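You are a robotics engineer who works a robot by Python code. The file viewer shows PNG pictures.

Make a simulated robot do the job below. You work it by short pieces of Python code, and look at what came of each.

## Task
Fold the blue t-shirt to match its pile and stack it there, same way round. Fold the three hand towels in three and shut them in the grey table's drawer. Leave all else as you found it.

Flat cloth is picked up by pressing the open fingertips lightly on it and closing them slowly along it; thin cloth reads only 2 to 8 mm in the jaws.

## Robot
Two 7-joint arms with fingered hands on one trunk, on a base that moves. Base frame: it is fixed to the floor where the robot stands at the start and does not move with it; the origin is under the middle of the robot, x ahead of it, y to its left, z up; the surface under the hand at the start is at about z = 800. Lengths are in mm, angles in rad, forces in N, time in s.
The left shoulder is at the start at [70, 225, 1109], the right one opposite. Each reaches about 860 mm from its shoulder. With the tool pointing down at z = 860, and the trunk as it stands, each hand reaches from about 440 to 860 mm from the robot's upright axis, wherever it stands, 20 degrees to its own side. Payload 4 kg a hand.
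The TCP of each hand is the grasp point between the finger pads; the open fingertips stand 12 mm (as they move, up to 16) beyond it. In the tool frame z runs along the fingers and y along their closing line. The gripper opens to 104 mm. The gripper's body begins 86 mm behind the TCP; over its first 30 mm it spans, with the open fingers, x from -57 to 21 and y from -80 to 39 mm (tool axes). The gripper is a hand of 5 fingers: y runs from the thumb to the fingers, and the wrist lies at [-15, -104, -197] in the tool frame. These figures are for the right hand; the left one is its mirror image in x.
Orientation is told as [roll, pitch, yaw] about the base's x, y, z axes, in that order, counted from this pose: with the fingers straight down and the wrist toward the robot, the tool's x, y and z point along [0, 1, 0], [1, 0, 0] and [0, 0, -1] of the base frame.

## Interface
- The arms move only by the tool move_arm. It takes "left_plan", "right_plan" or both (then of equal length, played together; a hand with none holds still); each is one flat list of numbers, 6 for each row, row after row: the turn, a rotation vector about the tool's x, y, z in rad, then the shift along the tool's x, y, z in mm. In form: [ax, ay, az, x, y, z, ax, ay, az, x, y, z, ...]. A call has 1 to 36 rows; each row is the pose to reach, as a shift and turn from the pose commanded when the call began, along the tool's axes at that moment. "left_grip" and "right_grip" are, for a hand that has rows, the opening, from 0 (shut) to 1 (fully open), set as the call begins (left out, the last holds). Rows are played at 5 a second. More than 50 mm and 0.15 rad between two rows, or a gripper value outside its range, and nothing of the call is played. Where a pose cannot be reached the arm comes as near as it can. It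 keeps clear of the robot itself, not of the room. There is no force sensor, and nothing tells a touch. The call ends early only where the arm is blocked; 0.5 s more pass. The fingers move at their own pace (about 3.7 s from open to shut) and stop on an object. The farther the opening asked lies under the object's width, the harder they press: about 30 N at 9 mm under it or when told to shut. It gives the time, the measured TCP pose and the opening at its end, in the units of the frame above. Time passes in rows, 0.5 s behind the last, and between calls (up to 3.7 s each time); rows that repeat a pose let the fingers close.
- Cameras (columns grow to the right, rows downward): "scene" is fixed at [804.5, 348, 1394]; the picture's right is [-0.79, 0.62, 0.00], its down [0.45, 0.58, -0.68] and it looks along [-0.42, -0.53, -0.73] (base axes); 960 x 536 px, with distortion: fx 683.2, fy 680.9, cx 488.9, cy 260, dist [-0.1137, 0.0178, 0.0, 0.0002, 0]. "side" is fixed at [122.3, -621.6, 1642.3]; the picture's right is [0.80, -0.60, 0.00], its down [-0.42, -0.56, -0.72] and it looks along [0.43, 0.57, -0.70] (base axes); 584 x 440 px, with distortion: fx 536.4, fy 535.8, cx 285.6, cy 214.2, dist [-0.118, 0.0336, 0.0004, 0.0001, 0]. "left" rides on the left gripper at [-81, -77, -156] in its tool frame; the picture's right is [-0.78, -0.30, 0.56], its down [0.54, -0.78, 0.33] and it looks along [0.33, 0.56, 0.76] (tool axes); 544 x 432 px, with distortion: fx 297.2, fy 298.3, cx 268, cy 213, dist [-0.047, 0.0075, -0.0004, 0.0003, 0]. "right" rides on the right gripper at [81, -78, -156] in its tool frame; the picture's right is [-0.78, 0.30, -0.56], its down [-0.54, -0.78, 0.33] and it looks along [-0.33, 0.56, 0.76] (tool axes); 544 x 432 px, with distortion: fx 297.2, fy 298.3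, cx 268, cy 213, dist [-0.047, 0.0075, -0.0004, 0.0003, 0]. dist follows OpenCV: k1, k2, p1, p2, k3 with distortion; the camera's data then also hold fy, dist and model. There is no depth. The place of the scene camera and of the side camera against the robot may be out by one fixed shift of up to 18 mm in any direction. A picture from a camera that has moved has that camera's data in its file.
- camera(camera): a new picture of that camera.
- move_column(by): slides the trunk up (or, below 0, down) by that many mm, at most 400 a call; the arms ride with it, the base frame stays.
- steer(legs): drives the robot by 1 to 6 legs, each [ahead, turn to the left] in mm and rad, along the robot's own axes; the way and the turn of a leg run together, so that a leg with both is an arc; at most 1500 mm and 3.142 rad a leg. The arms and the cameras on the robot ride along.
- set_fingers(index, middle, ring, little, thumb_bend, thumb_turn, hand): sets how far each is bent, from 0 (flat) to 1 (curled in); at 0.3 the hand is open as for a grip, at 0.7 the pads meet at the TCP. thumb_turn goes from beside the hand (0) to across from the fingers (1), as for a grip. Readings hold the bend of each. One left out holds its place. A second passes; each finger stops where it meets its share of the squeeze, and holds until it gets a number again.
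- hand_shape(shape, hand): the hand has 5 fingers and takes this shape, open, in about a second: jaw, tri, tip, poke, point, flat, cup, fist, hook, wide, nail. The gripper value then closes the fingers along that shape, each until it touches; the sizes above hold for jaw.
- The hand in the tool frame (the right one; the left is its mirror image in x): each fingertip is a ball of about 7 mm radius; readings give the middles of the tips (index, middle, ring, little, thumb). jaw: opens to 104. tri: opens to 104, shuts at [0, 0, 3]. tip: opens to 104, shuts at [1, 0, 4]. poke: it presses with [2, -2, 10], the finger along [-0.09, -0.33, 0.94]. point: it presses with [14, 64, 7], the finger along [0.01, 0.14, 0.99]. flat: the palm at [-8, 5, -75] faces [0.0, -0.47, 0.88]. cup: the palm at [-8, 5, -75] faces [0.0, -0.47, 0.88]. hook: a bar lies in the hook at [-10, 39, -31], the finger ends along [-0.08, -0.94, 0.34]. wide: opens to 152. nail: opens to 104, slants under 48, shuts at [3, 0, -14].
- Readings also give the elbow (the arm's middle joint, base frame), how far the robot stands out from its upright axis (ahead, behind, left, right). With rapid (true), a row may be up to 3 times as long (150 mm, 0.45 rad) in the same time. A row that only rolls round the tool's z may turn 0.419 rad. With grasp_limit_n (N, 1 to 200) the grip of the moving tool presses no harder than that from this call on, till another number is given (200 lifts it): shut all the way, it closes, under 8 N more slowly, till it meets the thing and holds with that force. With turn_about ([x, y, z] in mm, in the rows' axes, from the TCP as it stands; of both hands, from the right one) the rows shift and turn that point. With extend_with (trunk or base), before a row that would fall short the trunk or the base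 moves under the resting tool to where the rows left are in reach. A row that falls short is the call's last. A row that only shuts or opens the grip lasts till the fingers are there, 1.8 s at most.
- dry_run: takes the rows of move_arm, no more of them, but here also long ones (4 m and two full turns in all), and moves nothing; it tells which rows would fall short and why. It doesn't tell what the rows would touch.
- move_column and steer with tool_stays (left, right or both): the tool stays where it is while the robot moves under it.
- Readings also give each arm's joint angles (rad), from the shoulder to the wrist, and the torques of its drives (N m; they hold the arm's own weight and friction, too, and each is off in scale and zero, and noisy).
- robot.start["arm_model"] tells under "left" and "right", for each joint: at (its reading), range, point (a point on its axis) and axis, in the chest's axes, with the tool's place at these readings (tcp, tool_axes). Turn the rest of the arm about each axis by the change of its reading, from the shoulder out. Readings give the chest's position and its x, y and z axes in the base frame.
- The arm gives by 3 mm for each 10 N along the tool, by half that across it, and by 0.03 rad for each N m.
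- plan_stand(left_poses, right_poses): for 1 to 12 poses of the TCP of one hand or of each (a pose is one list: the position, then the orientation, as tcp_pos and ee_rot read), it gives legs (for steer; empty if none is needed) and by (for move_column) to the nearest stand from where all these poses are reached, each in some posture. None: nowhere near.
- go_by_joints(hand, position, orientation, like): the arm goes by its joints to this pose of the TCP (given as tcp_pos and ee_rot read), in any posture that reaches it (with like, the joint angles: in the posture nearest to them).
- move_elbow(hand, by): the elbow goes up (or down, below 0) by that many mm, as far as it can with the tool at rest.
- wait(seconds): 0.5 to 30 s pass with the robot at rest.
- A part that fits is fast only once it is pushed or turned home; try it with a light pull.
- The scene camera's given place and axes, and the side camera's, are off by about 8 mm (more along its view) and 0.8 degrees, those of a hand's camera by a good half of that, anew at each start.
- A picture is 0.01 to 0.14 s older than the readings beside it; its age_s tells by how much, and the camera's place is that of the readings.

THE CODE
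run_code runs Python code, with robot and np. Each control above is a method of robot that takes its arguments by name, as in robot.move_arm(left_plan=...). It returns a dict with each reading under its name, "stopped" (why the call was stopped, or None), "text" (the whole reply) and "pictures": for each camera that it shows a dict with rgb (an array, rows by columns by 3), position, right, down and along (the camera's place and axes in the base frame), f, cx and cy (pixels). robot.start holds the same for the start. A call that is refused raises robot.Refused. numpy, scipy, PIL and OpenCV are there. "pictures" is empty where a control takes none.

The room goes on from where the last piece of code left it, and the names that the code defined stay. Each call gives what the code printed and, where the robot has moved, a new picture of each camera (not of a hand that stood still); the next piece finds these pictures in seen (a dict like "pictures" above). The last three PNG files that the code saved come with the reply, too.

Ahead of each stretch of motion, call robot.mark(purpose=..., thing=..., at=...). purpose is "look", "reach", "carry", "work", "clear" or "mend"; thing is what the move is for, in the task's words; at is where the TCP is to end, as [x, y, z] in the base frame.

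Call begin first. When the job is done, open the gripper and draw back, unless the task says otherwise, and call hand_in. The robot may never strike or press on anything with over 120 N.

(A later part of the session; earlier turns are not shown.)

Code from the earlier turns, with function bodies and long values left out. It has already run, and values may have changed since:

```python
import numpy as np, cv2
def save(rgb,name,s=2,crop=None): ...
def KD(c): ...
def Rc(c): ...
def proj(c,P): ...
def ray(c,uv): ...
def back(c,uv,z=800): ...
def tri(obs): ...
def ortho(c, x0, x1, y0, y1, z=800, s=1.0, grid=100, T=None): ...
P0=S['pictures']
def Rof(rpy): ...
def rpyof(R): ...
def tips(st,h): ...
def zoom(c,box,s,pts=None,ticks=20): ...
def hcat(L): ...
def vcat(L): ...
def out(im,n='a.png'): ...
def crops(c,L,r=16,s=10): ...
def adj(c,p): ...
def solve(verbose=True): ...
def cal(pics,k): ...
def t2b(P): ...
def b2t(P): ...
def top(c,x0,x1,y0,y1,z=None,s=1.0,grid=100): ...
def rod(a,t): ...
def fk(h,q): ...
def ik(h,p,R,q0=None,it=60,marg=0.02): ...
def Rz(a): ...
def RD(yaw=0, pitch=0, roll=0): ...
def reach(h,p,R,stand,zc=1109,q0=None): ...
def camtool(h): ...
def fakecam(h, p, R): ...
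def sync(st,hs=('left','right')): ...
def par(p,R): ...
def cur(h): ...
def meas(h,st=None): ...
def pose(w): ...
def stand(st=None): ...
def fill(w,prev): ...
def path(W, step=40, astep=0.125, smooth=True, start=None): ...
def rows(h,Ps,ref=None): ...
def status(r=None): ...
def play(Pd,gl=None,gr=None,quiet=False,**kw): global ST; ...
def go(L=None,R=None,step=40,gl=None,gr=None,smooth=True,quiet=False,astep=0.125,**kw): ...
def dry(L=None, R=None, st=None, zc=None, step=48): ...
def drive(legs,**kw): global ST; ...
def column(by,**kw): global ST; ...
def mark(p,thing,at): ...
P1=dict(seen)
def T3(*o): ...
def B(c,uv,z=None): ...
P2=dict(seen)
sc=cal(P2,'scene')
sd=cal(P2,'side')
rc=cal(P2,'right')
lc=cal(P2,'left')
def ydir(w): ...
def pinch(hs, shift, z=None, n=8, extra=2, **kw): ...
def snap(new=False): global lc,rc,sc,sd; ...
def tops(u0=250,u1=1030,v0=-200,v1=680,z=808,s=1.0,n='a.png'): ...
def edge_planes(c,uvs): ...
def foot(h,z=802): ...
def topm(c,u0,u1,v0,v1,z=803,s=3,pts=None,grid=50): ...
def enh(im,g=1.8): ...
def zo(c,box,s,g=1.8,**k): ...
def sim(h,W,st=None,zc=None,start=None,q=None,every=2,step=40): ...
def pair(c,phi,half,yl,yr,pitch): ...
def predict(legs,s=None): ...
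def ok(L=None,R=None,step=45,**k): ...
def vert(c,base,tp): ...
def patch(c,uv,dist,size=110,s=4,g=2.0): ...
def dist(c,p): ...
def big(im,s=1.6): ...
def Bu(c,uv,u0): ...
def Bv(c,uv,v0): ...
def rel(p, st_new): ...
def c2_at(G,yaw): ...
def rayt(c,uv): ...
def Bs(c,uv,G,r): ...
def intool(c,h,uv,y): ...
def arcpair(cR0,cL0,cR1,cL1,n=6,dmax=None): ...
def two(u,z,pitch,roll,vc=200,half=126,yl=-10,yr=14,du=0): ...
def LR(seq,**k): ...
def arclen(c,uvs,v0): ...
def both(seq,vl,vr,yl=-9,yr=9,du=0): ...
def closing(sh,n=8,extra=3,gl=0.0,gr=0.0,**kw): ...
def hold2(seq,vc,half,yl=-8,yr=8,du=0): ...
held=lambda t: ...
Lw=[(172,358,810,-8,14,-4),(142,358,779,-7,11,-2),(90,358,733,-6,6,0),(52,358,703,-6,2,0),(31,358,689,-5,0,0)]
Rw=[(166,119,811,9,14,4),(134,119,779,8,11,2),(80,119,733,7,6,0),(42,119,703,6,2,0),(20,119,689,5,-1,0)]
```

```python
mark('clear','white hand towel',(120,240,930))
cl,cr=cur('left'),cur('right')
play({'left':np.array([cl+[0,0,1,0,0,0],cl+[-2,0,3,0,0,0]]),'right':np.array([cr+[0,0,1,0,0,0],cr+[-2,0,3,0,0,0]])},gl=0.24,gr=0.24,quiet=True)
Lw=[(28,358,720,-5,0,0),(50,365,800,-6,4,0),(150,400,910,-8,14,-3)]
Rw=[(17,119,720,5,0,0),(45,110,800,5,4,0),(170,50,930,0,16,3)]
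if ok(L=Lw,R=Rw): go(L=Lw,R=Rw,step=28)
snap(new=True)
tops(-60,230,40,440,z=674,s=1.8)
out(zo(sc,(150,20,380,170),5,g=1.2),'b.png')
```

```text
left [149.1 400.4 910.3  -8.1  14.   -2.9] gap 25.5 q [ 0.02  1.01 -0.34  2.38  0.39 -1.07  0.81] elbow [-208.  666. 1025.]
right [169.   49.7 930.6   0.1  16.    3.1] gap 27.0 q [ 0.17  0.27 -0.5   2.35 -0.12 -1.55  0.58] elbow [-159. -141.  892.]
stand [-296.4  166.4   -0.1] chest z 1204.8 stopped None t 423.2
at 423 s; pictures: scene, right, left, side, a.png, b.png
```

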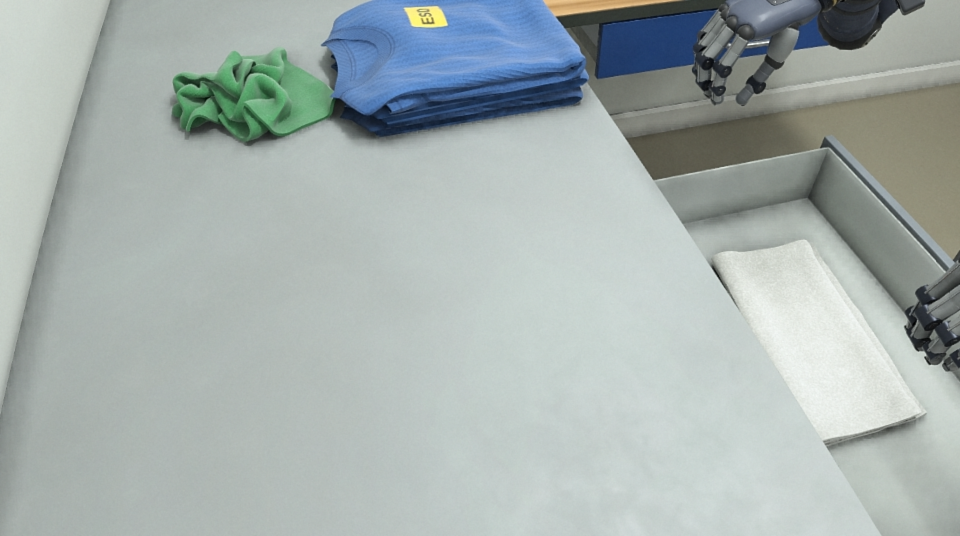

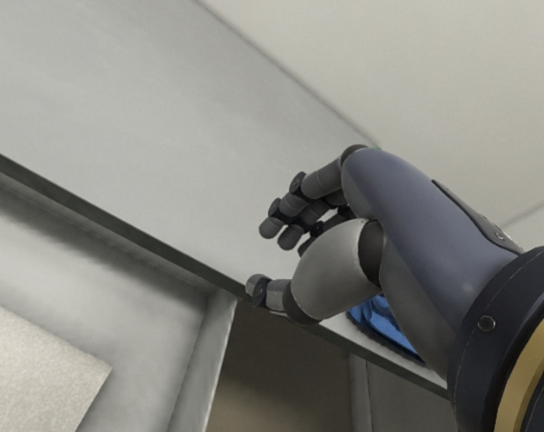

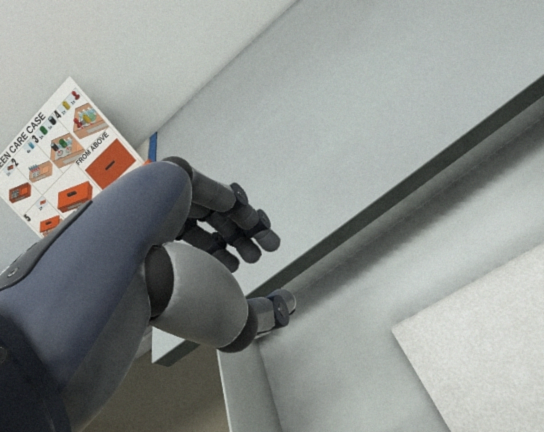

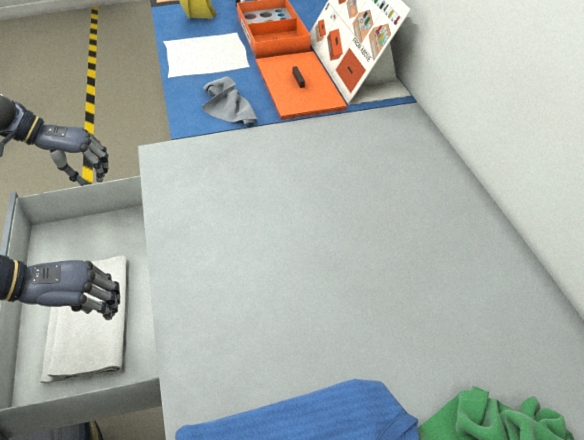

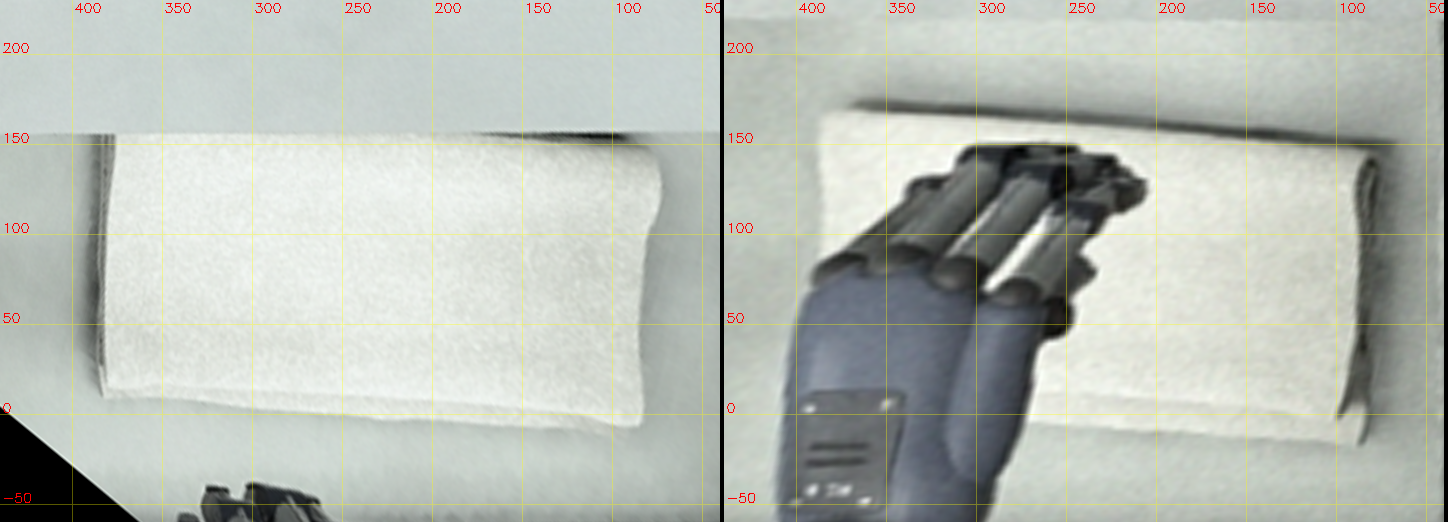

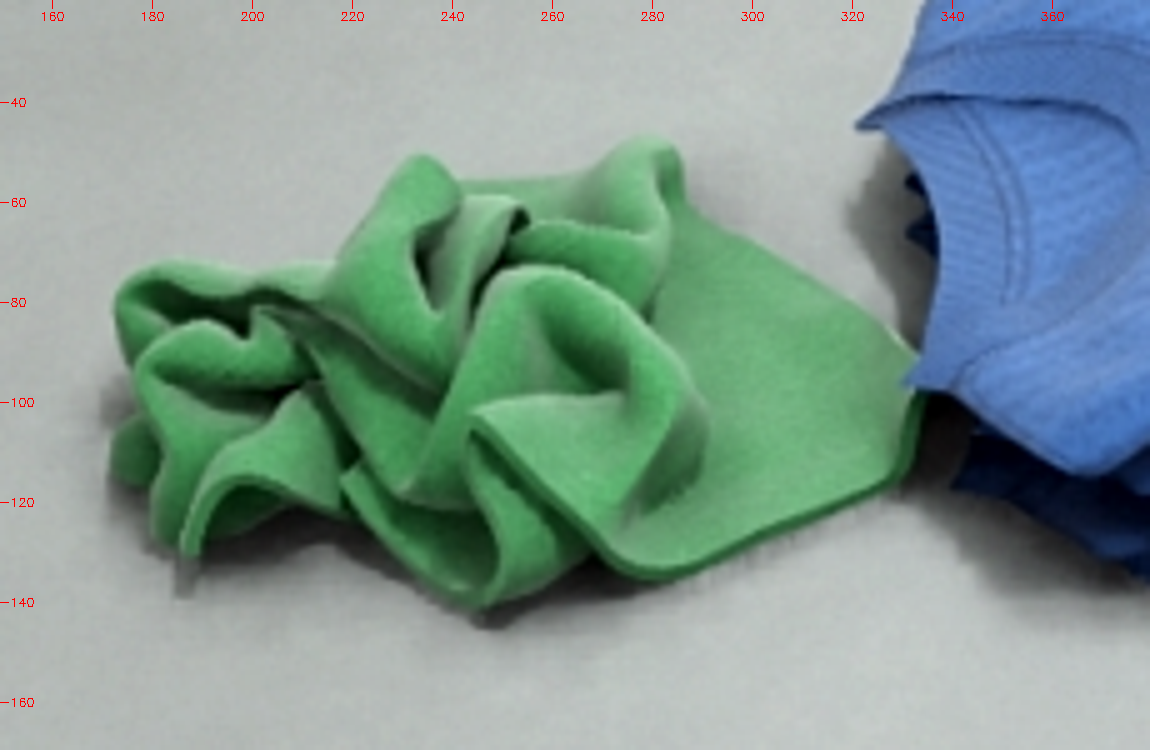

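```python
mark('reach','green hand towel',(640,-230,830))
drive([[192,0]])
Lw=[(450,300,980,-20,20,-5),(520,120,1020,-45,30,-10)]
Rw=[(450,-60,985,-10,20,0),(545,-215,985,-25,22,0)]
if ok(L=Lw,R=Rw): go(L=Lw,R=Rw,step=40)
snap(new=True)
G1={'sc':sc,'sd':sd,'lc':lc,'rc':rc}
```

```text
left [344.2 399.7 908.2  -8.3  13.7  -2.9] gap 25.5 q [ 0.02  1.01 -0.34  2.38  0.39 -1.07  0.81] elbow [ -16.  665. 1025.]
right [364.2  49.5 928.5   0.1  15.7   3.1] gap 27.0 q [ 0.18  0.27 -0.51  2.35 -0.12 -1.55  0.58] elbow [  32. -140.  892.]
stand [-107.4  162.2   -0.2] chest z 1204.8 stopped None t 424.6
left [ 516.8  119.6 1022.4  -44.9   30.3   -9.7] gap 25.5 q [ 0.87  0.33 -0.75  1.6   0.98 -0.84  0.02] elbow [ 212.  482. 1012.]
right [ 541.3 -215.2  986.8  -24.9   22.1    0.1] gap 27.0 q [ 0.52  0.45 -0.1   1.77 -0.   -1.33  0.52] elbow [ 126. -202.  956.]
stand [-107.7  162.2   -0.2] chest z 1204.6 stopped None t 427.6
at 428 s; pictures: scene, right, left, side
```

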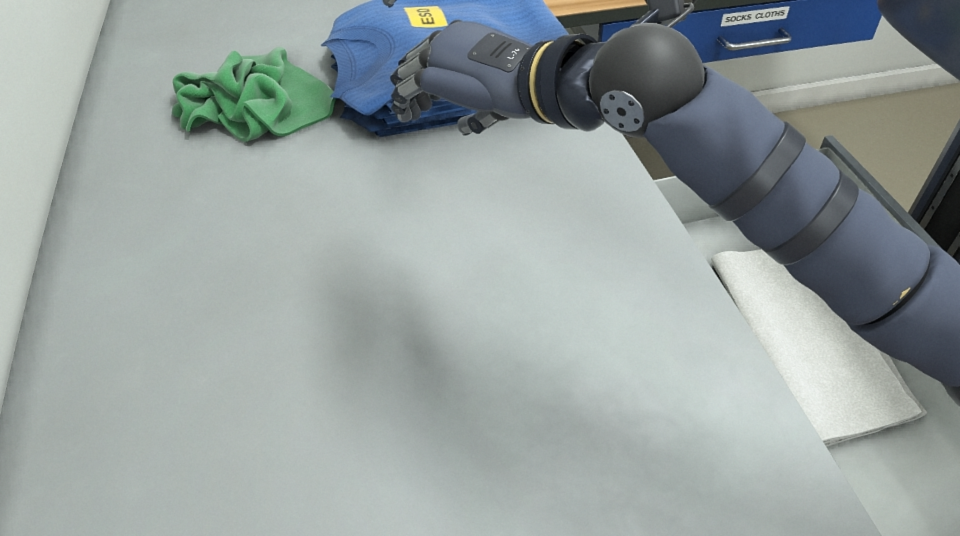

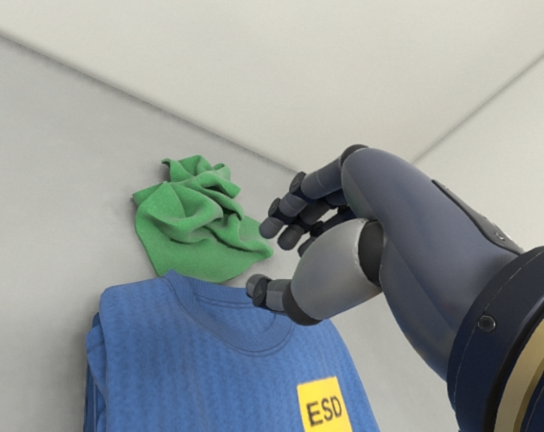

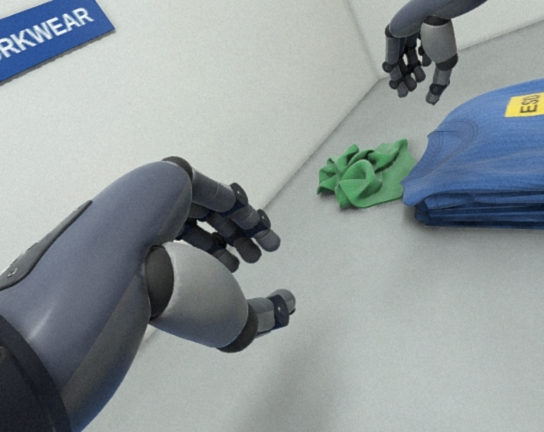

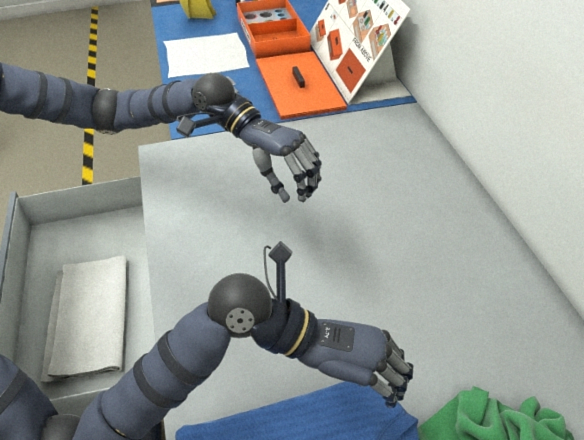

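```python
out(hcat([zo(rc,(120,140,290,300),5,g=1.3),zo(lc,(305,125,430,225),6,g=1.3)]),'a.png')
s0=cal(P1,'scene'); s2=cal(P2,'scene')
out(vcat([zo(s2,(160,30,380,160),5,g=1.2),zo(sd,(400,375,584,440),6,g=1.3)]),'b.png')
tops(560,900,-480,-140,z=805,s=2.2,n='c.png')
```

```text
at 428 s; pictures: a.png, b.png, c.png
```

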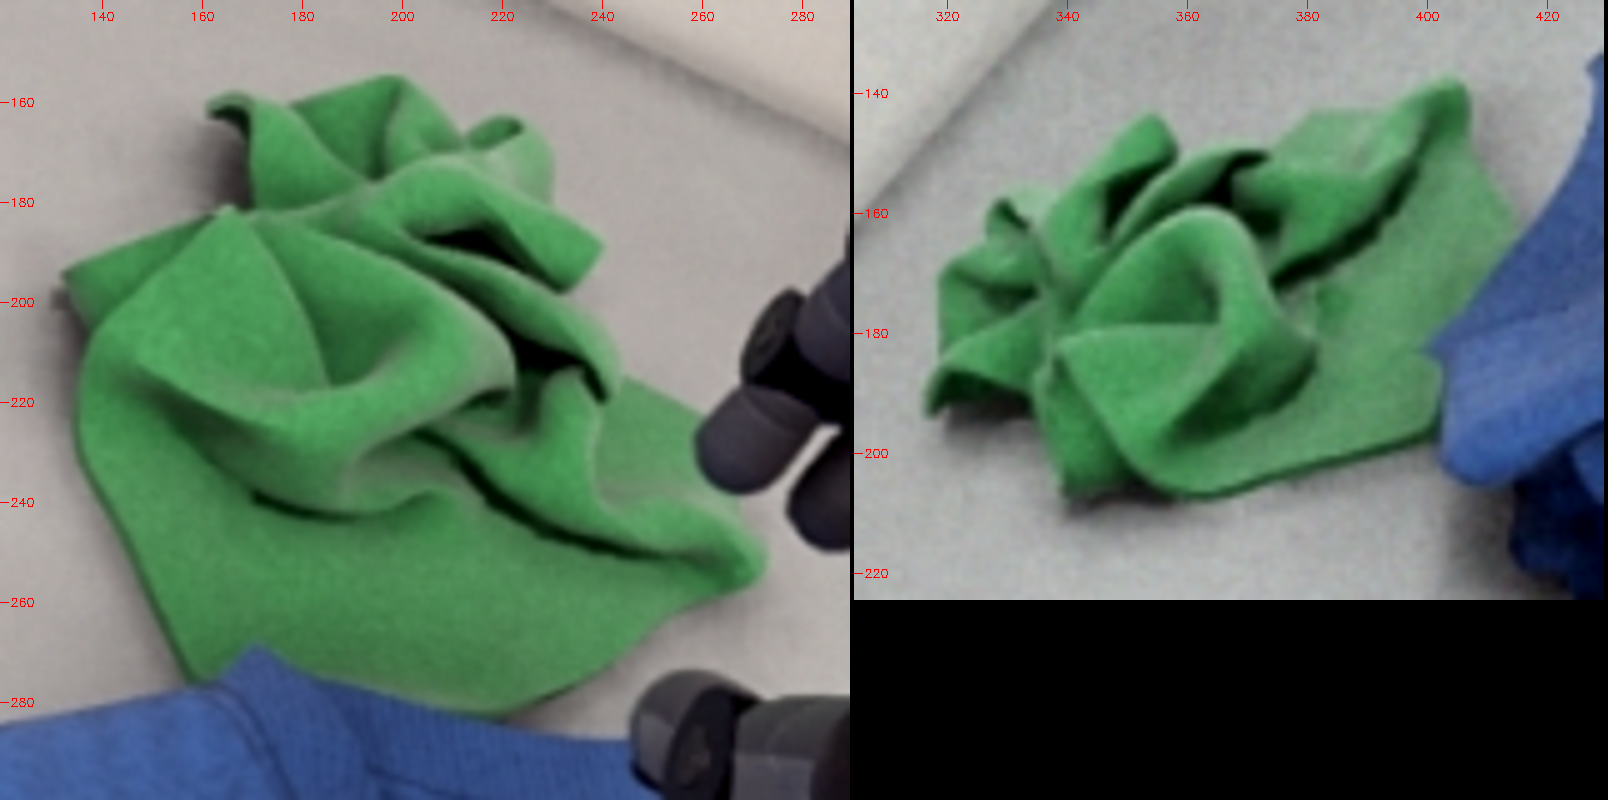

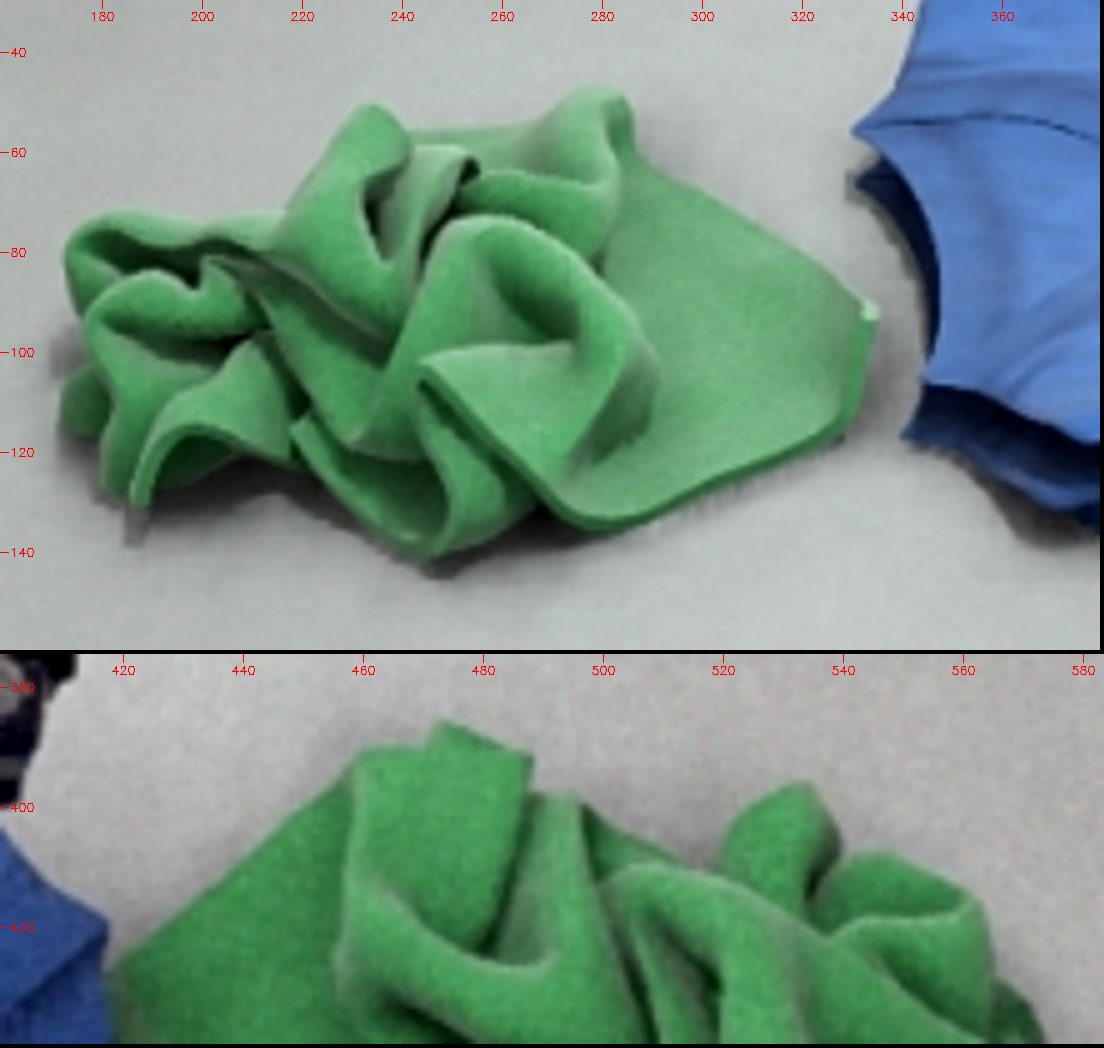

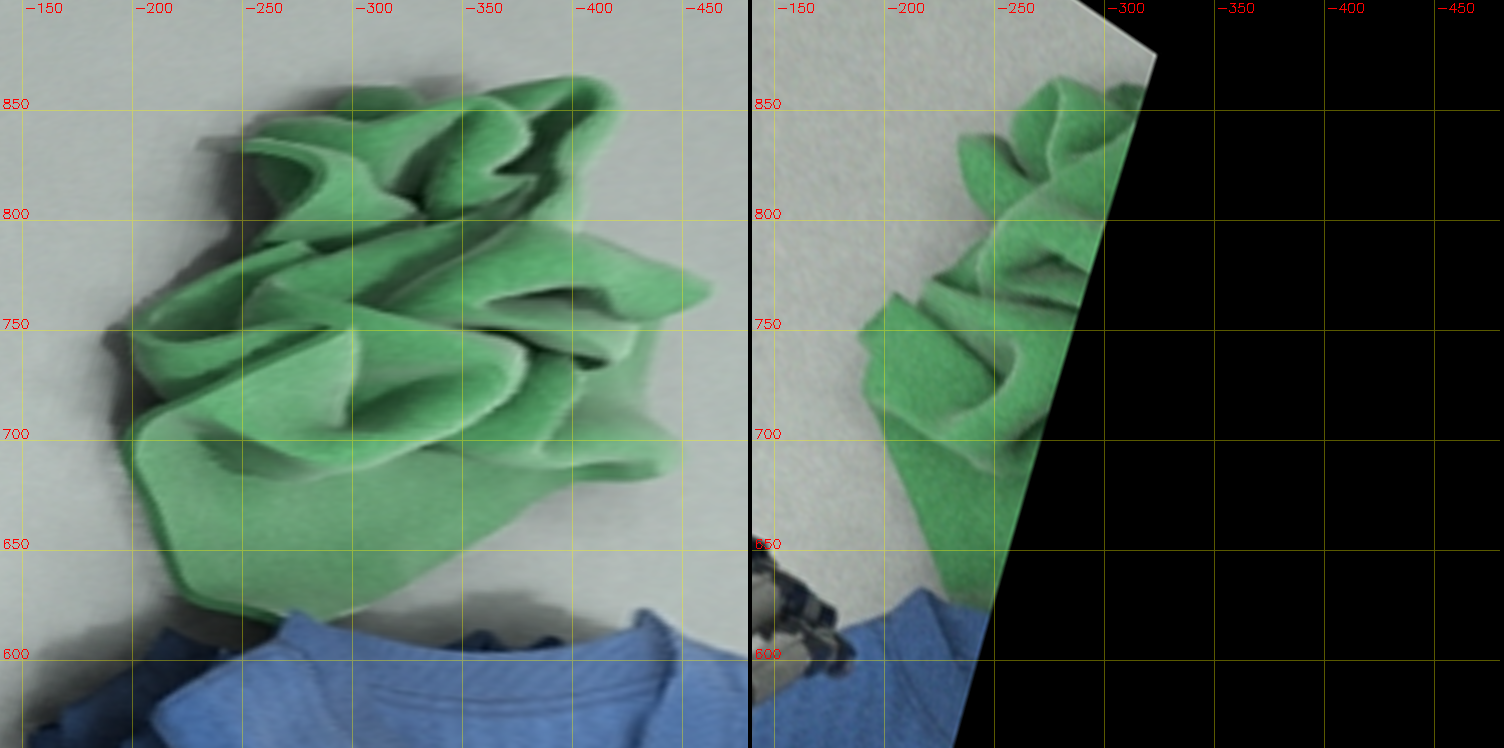

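```python
legs=[[-180,0],[0,np.radians(-75)],[248,0],[125,np.radians(75)],[150,0]]
for k in range(1,6): print(predict(legs[:k]))
Lw=[(420,240,1060,-40,25,-8)]; Rw=[(440,-40,1060,5,25,5)]
if ok(L=Lw,R=Rw):
    go(L=Lw,R=Rw,step=40,quiet=True)
    drive(legs)
snap(new=True)
G2={'sc':sc,'sd':sd,'lc':lc,'rc':rc}
```

```text
[-287.7  162.9   -0.2]
[-287.7  162.9  -75.2]
[-224.5  -76.9  -75.2]
[-132.5 -148.1   -0.2]
[  17.4 -148.7   -0.2]
left [ 539.9  -78.4 1063.4  -40.6   25.3   -7.8] gap 25.5 q [ 0.74  0.7  -0.57  2.13  1.01 -1.08  0.3 ] elbow [ 277.  279. 1026.]
right [ 555.2 -358.7 1062.7    4.3   25.3    5.1] gap 27.0 q [ 0.47  0.43 -0.13  2.28  0.4  -1.53  0.38] elbow [ 230. -510.  944.]
stand [  12.6 -149.2   -1. ] chest z 1204.6 stopped None t 440.8
at 441 s; pictures: scene, right, left, side
```

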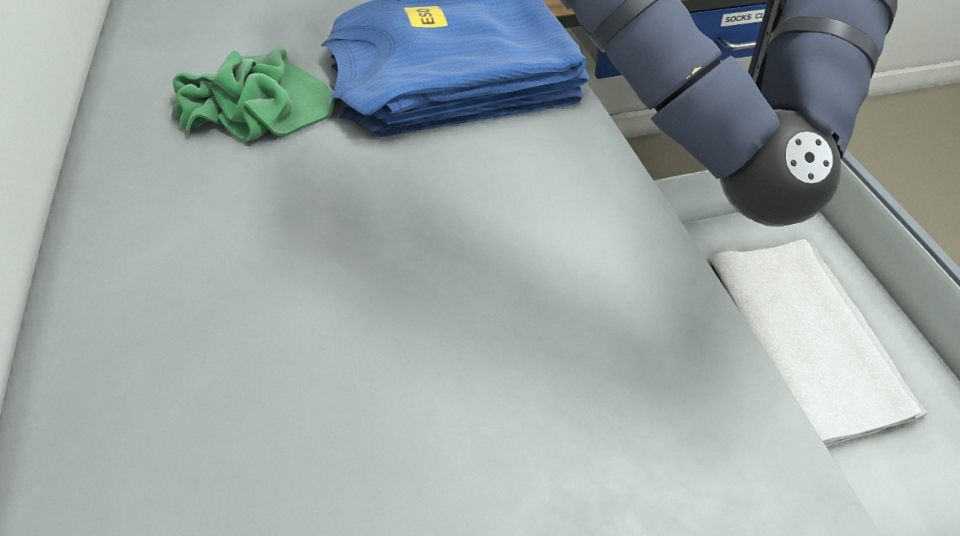

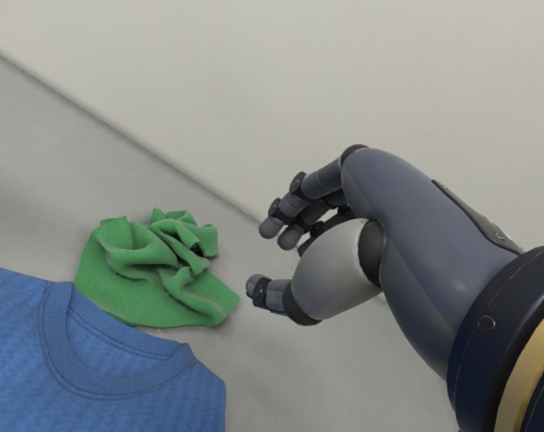

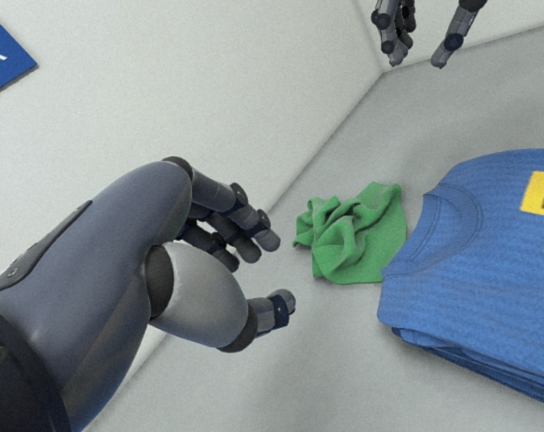

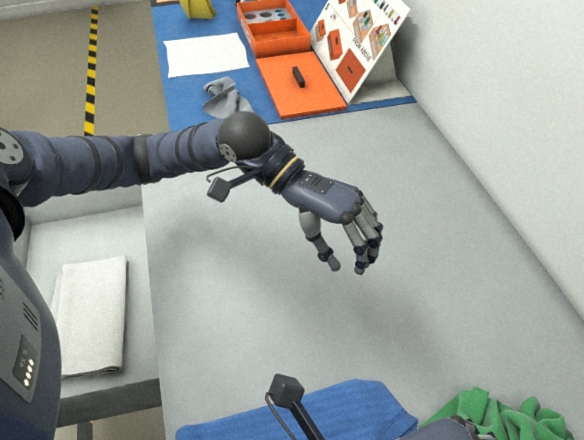

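```python
Lw=[(630,-150,985,-60,12,-3),(665,-205,915,-68,6,0)]
Rw=[(660,-420,1010,15,18,5),(725,-455,925,25,12,3)]
print(ok(L=Lw+[(650,-236,812,-70,4,0)],R=Rw+[(750,-430,812,30,5,0)]))
sim('right',Rw+[(750,-430,812,30,5,0)],every=3)
sim('left',Lw+[(650,-236,812,-70,4,0)],every=3)
out(hcat([zo(rc,(60,190,260,350),4.5,g=1.3),zo(lc,(280,165,430,300),5.3,g=1.3)]),'a.png')
```

```text
True
[ 589 -379 1052    7   23    5] 0.0 [ 0.51  0.45 -0.11  2.12  0.51 -1.45  0.28] elb [ 239. -521.  955.] wr [ 422. -433. 1190.]
[ 680 -432  991   18   16    5] 0.0 [ 0.68  0.49 -0.15  1.55  0.8  -1.25 -0.13] elb [ 276. -532.  991.] wr [ 542. -509. 1149.]
[ 737 -453  889   27   10    2] 0.1 [ 0.86  0.41 -0.25  0.95  0.93 -1.09 -0.6 ] elb [ 320. -506. 1021.] wr [ 626. -534. 1065.]
[ 750 -430  812   30    5    0] 0.2 [ 0.94  0.29 -0.31  0.61  0.91 -0.95 -0.78] elb [ 345. -468. 1034.] wr [ 652. -503.  999.]
[ 568  -96 1045  -47   21   -6] 0.0 [ 0.84  0.63 -0.66  1.94  1.11 -1.1   0.13] elb [ 304.  256. 1034.] wr [ 480.   51. 1188.]
[ 637 -158  976  -61   11   -3] 0.0 [ 1.03  0.35 -0.85  1.4   1.23 -1.13 -0.31] elb [ 365.  168. 1053.] wr [ 590.  -24. 1149.]
[ 664 -218  885  -69    5    0] 0.1 [ 1.07  0.08 -0.95  0.93  1.24 -1.05 -0.63] elb [ 382.   80. 1056.] wr [ 635.  -99. 1072.]
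[ 650 -236  812  -70    4    0] 0.1 [ 0.99  0.   -0.98  0.79  1.23 -0.94 -0.74] elb [ 368.   54. 1033.] wr [ 624. -120. 1002.]
at 441 s; pictures: scene, side, a.png
```

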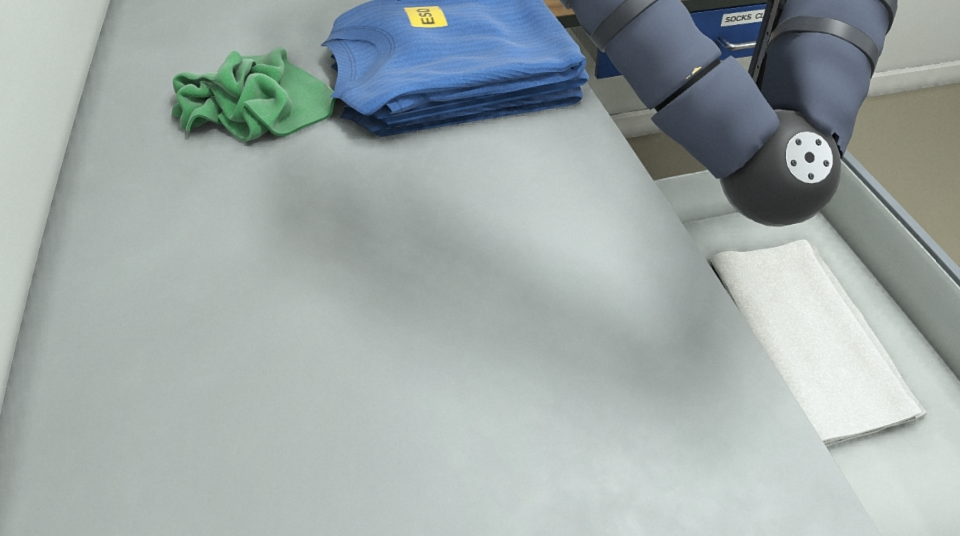

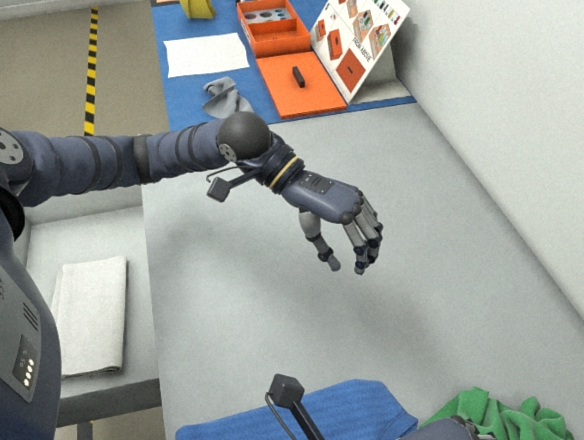

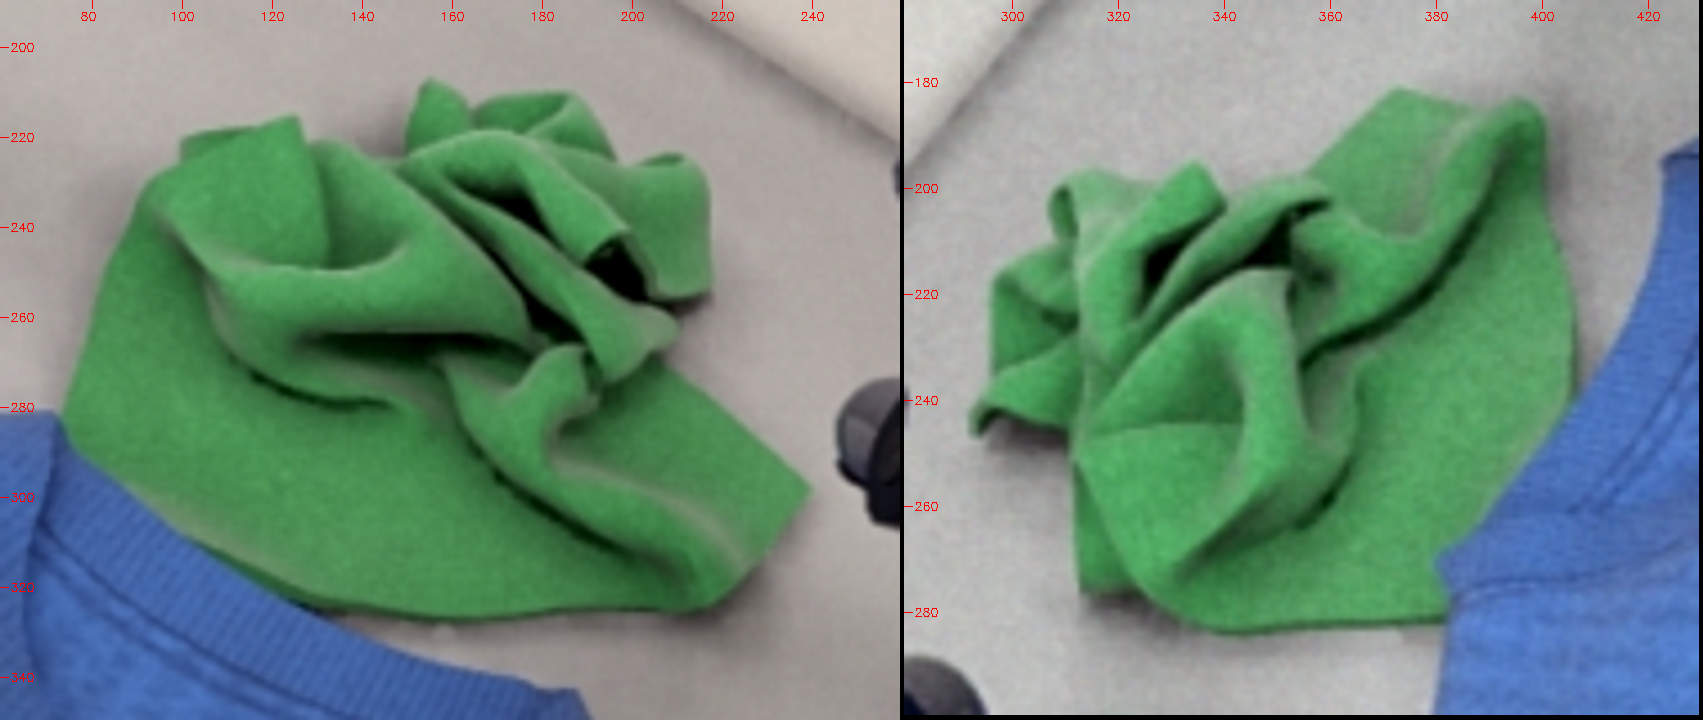

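```python
D=T3((rc,(239,298.5)),(lc,(373,182)),(sc,(243,56)))
print('long edge',B(rc,[(222,284),(206,270)],803),'short',B(rc,[(231,307),(224,315)],804))
T3((rc,(215,323)),(lc,(397,184)))
s2=cal(P2,'scene'); r0_=cal(P0,'right'); print(np.round(b2t(np.array(r0_['position']))))
out(hcat([zo(r0_,(200,280,470,432),3.5,g=1.3),zo(cal(P2,'right'),(0,0,544,432),1.2,g=1.0)]),'a.png')
for z_ in (805,815,825,835): print(z_,B(s2,[(334,92),(329,115)],z_))
```

```text
[ 754.9 -442.4  805.6] [3.6 1.3 3.4]
long edge [[ 771.4 -408.9  803. ]
 [ 781.2 -373.5  803. ]] short [[ 735.6 -435.9  804. ]
 [ 714.4 -428.2  804. ]]
[ 678.6 -411.4  826.9] [2.8 2.8]
[ 498.   -5. 1070.]
805 [[ 616.2 -283.3  805. ]
 [ 629.5 -225.3  805. ]]
815 [[ 616.1 -267.5  815. ]
 [ 629.1 -210.5  815. ]]
825 [[ 616.  -251.7  825. ]
 [ 628.8 -195.7  825. ]]
835 [[ 615.9 -235.9  835. ]
 [ 628.5 -180.9  835. ]]
at 441 s; pictures: a.png
```

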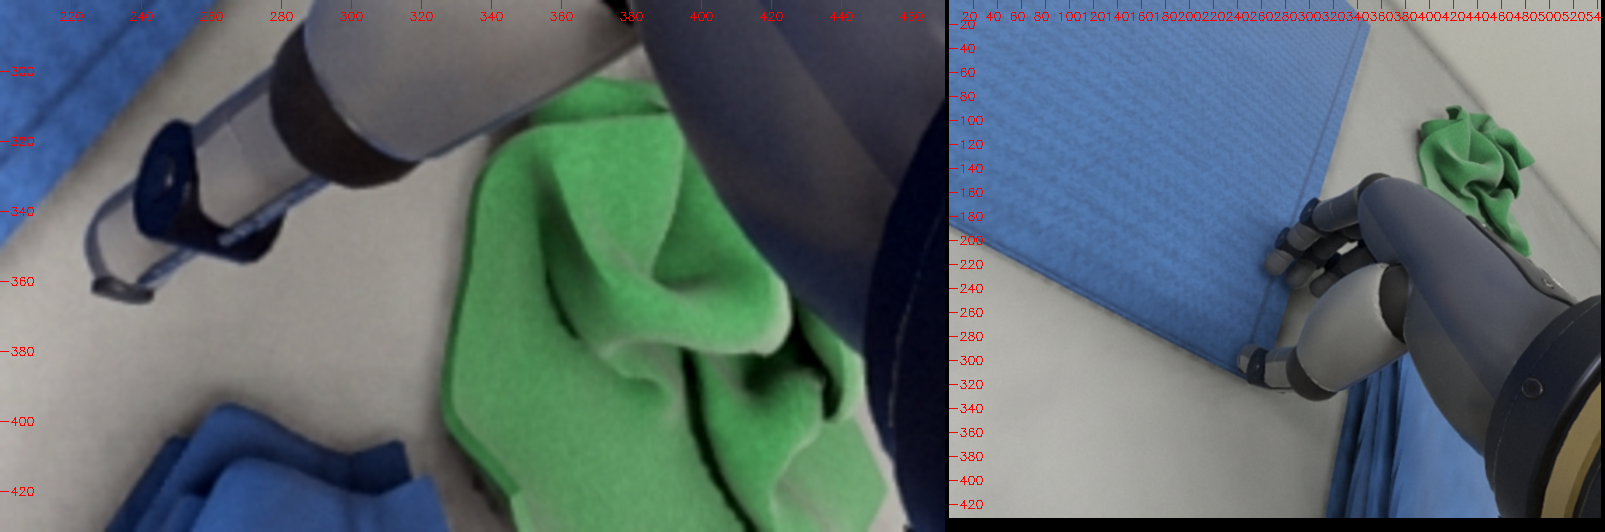

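```python
A=T3((s2,(334,92)),(r0_,(347,421)))
es=np.array([-0.945,0.327]); el=np.array([0.38,0.925]); yr=66
yv=np.array([np.cos(np.radians(yr)),np.sin(np.radians(yr))])
Pd=D[:2]+21*es+11*el
print(Pd)
Lw=[(665,-170,990,-60,10,-3),(672,-218,880,-68,-4,0),(672,-220,814,-68,-8,0)]
Rw=[(720,-440,1000,35,14,3),(Pd[0],Pd[1]-3,880,60,6,0),(Pd[0],Pd[1],835,yr,3,0)]
for u0 in (100,120): print(ok(L=Lw,R=Rw[:-1]+[(Pd[0],Pd[1],810,yr,3,0)],st=(u0,-151,-1)))
```

```text
[ 616.  -235.7  835.3] [0.2 0.2]
[ 739.2  -425.35]
True
True
at 441 s; pictures: scene, side
```

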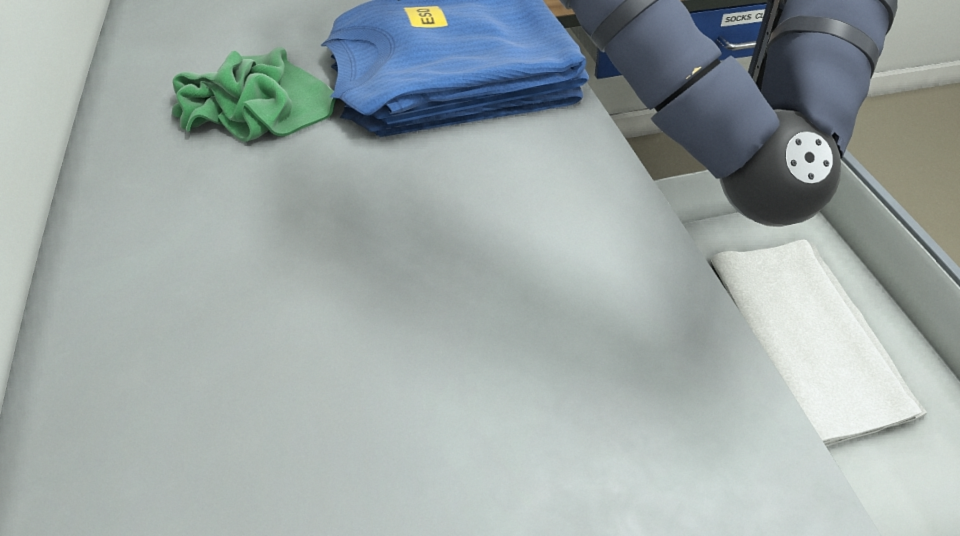

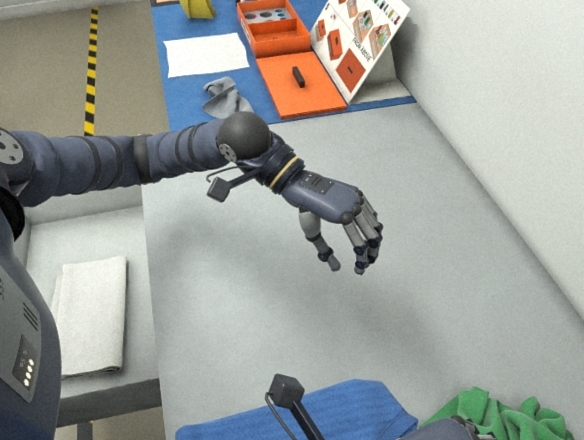

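```python
status()
snap(new=True)
print(np.round(Pd,1)); print(np.round(Lw,1)); print(np.round(Rw,1))
```

```text
left [ 539.9  -78.4 1063.4  -40.6   25.3   -7.8] gap 25.5 q [ 0.74  0.7  -0.57  2.13  1.01 -1.08  0.3 ] elbow [ 277.  279. 1026.]
right [ 555.2 -358.7 1062.7    4.3   25.3    5.1] gap 27.0 q [ 0.47  0.43 -0.13  2.28  0.4  -1.53  0.38] elbow [ 230. -510.  944.]
stand [  12.6 -149.2   -1. ] chest z 1204.6 stopped None t 440.8
<lambda> (t)
[ 739.2 -425.4]
[[ 665 -170  990  -60   10   -3]
 [ 672 -218  880  -68   -4    0]
 [ 672 -220  814  -68   -8    0]]
[[ 720.  -440.  1000.    35.    14.     3. ]
 [ 739.2 -428.4  880.    60.     6.     0. ]
 [ 739.2 -425.4  835.    66.     3.     0. ]]
at 441 s; pictures: none, as the robot has not moved
```

```python
out(sc['rgb'],'a.png'); out(sd['rgb'],'b.png'); out(hcat([lc['rgb'],rc['rgb']]) if False else np.hstack([lc['rgb'],rc['rgb']]),'c.png')
```

```text
at 441 s; pictures: a.png, b.png, c.png
```

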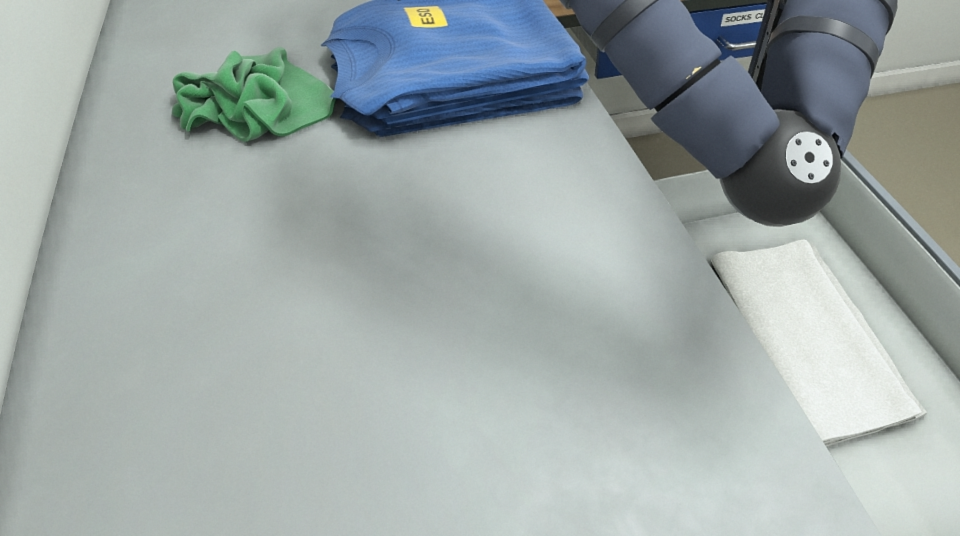

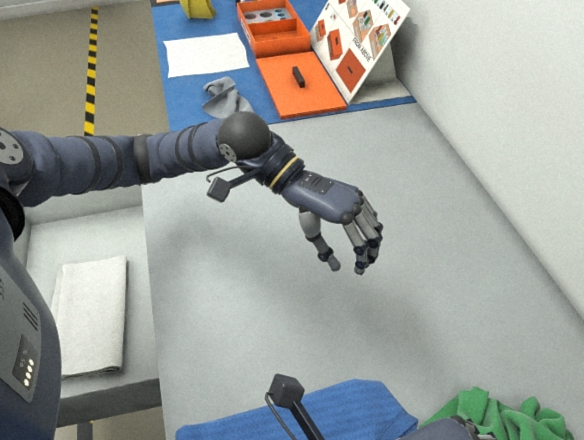

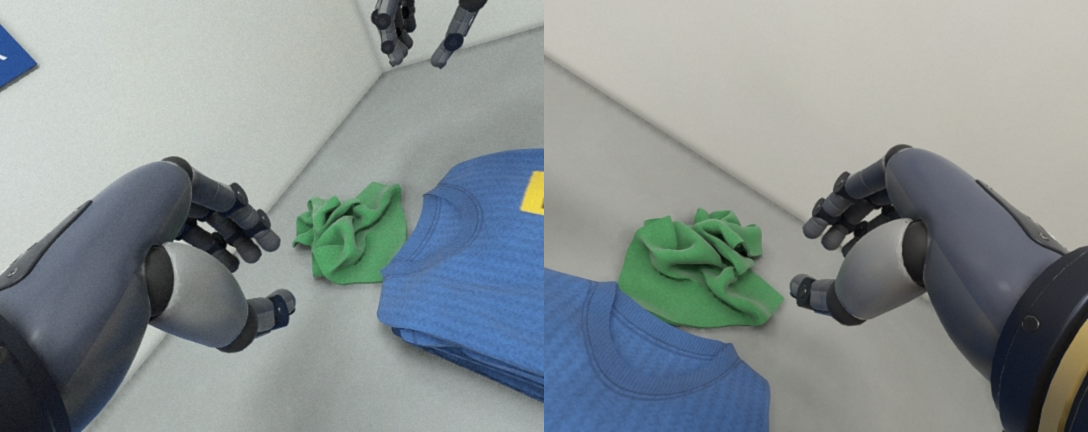

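```python
out(zo(sc,(160,20,380,160),5,1.5),'a.png')
out(zo(rc,(55,190,255,345),5,1.8),'b.png')
out(zo(lc,(280,165,440,300),6,1.8),'c.png')
for n_,P in (('A',(616,-236,835)),('D',(755,-442,805)),('Ab1',(630,-225,805)),('Ab2',(615,-285,805))):
    print(n_,[proj(c,t2b(np.array(P,float))).round() for c in (sc,rc,lc)])
```

```text
A [array([[334.,  92.]]), array([[ 73., 290.]]), array([[386., 266.]])]
D [array([[241.,  55.]]), array([[237., 300.]]), array([[373., 182.]])]
Ab1 [array([[329., 115.]]), array([[ 66., 290.]]), array([[381., 281.]])]
Ab2 [array([[335.,  91.]]), array([[104., 324.]]), array([[407., 252.]])]
at 441 s; pictures: a.png, b.png, c.png
```

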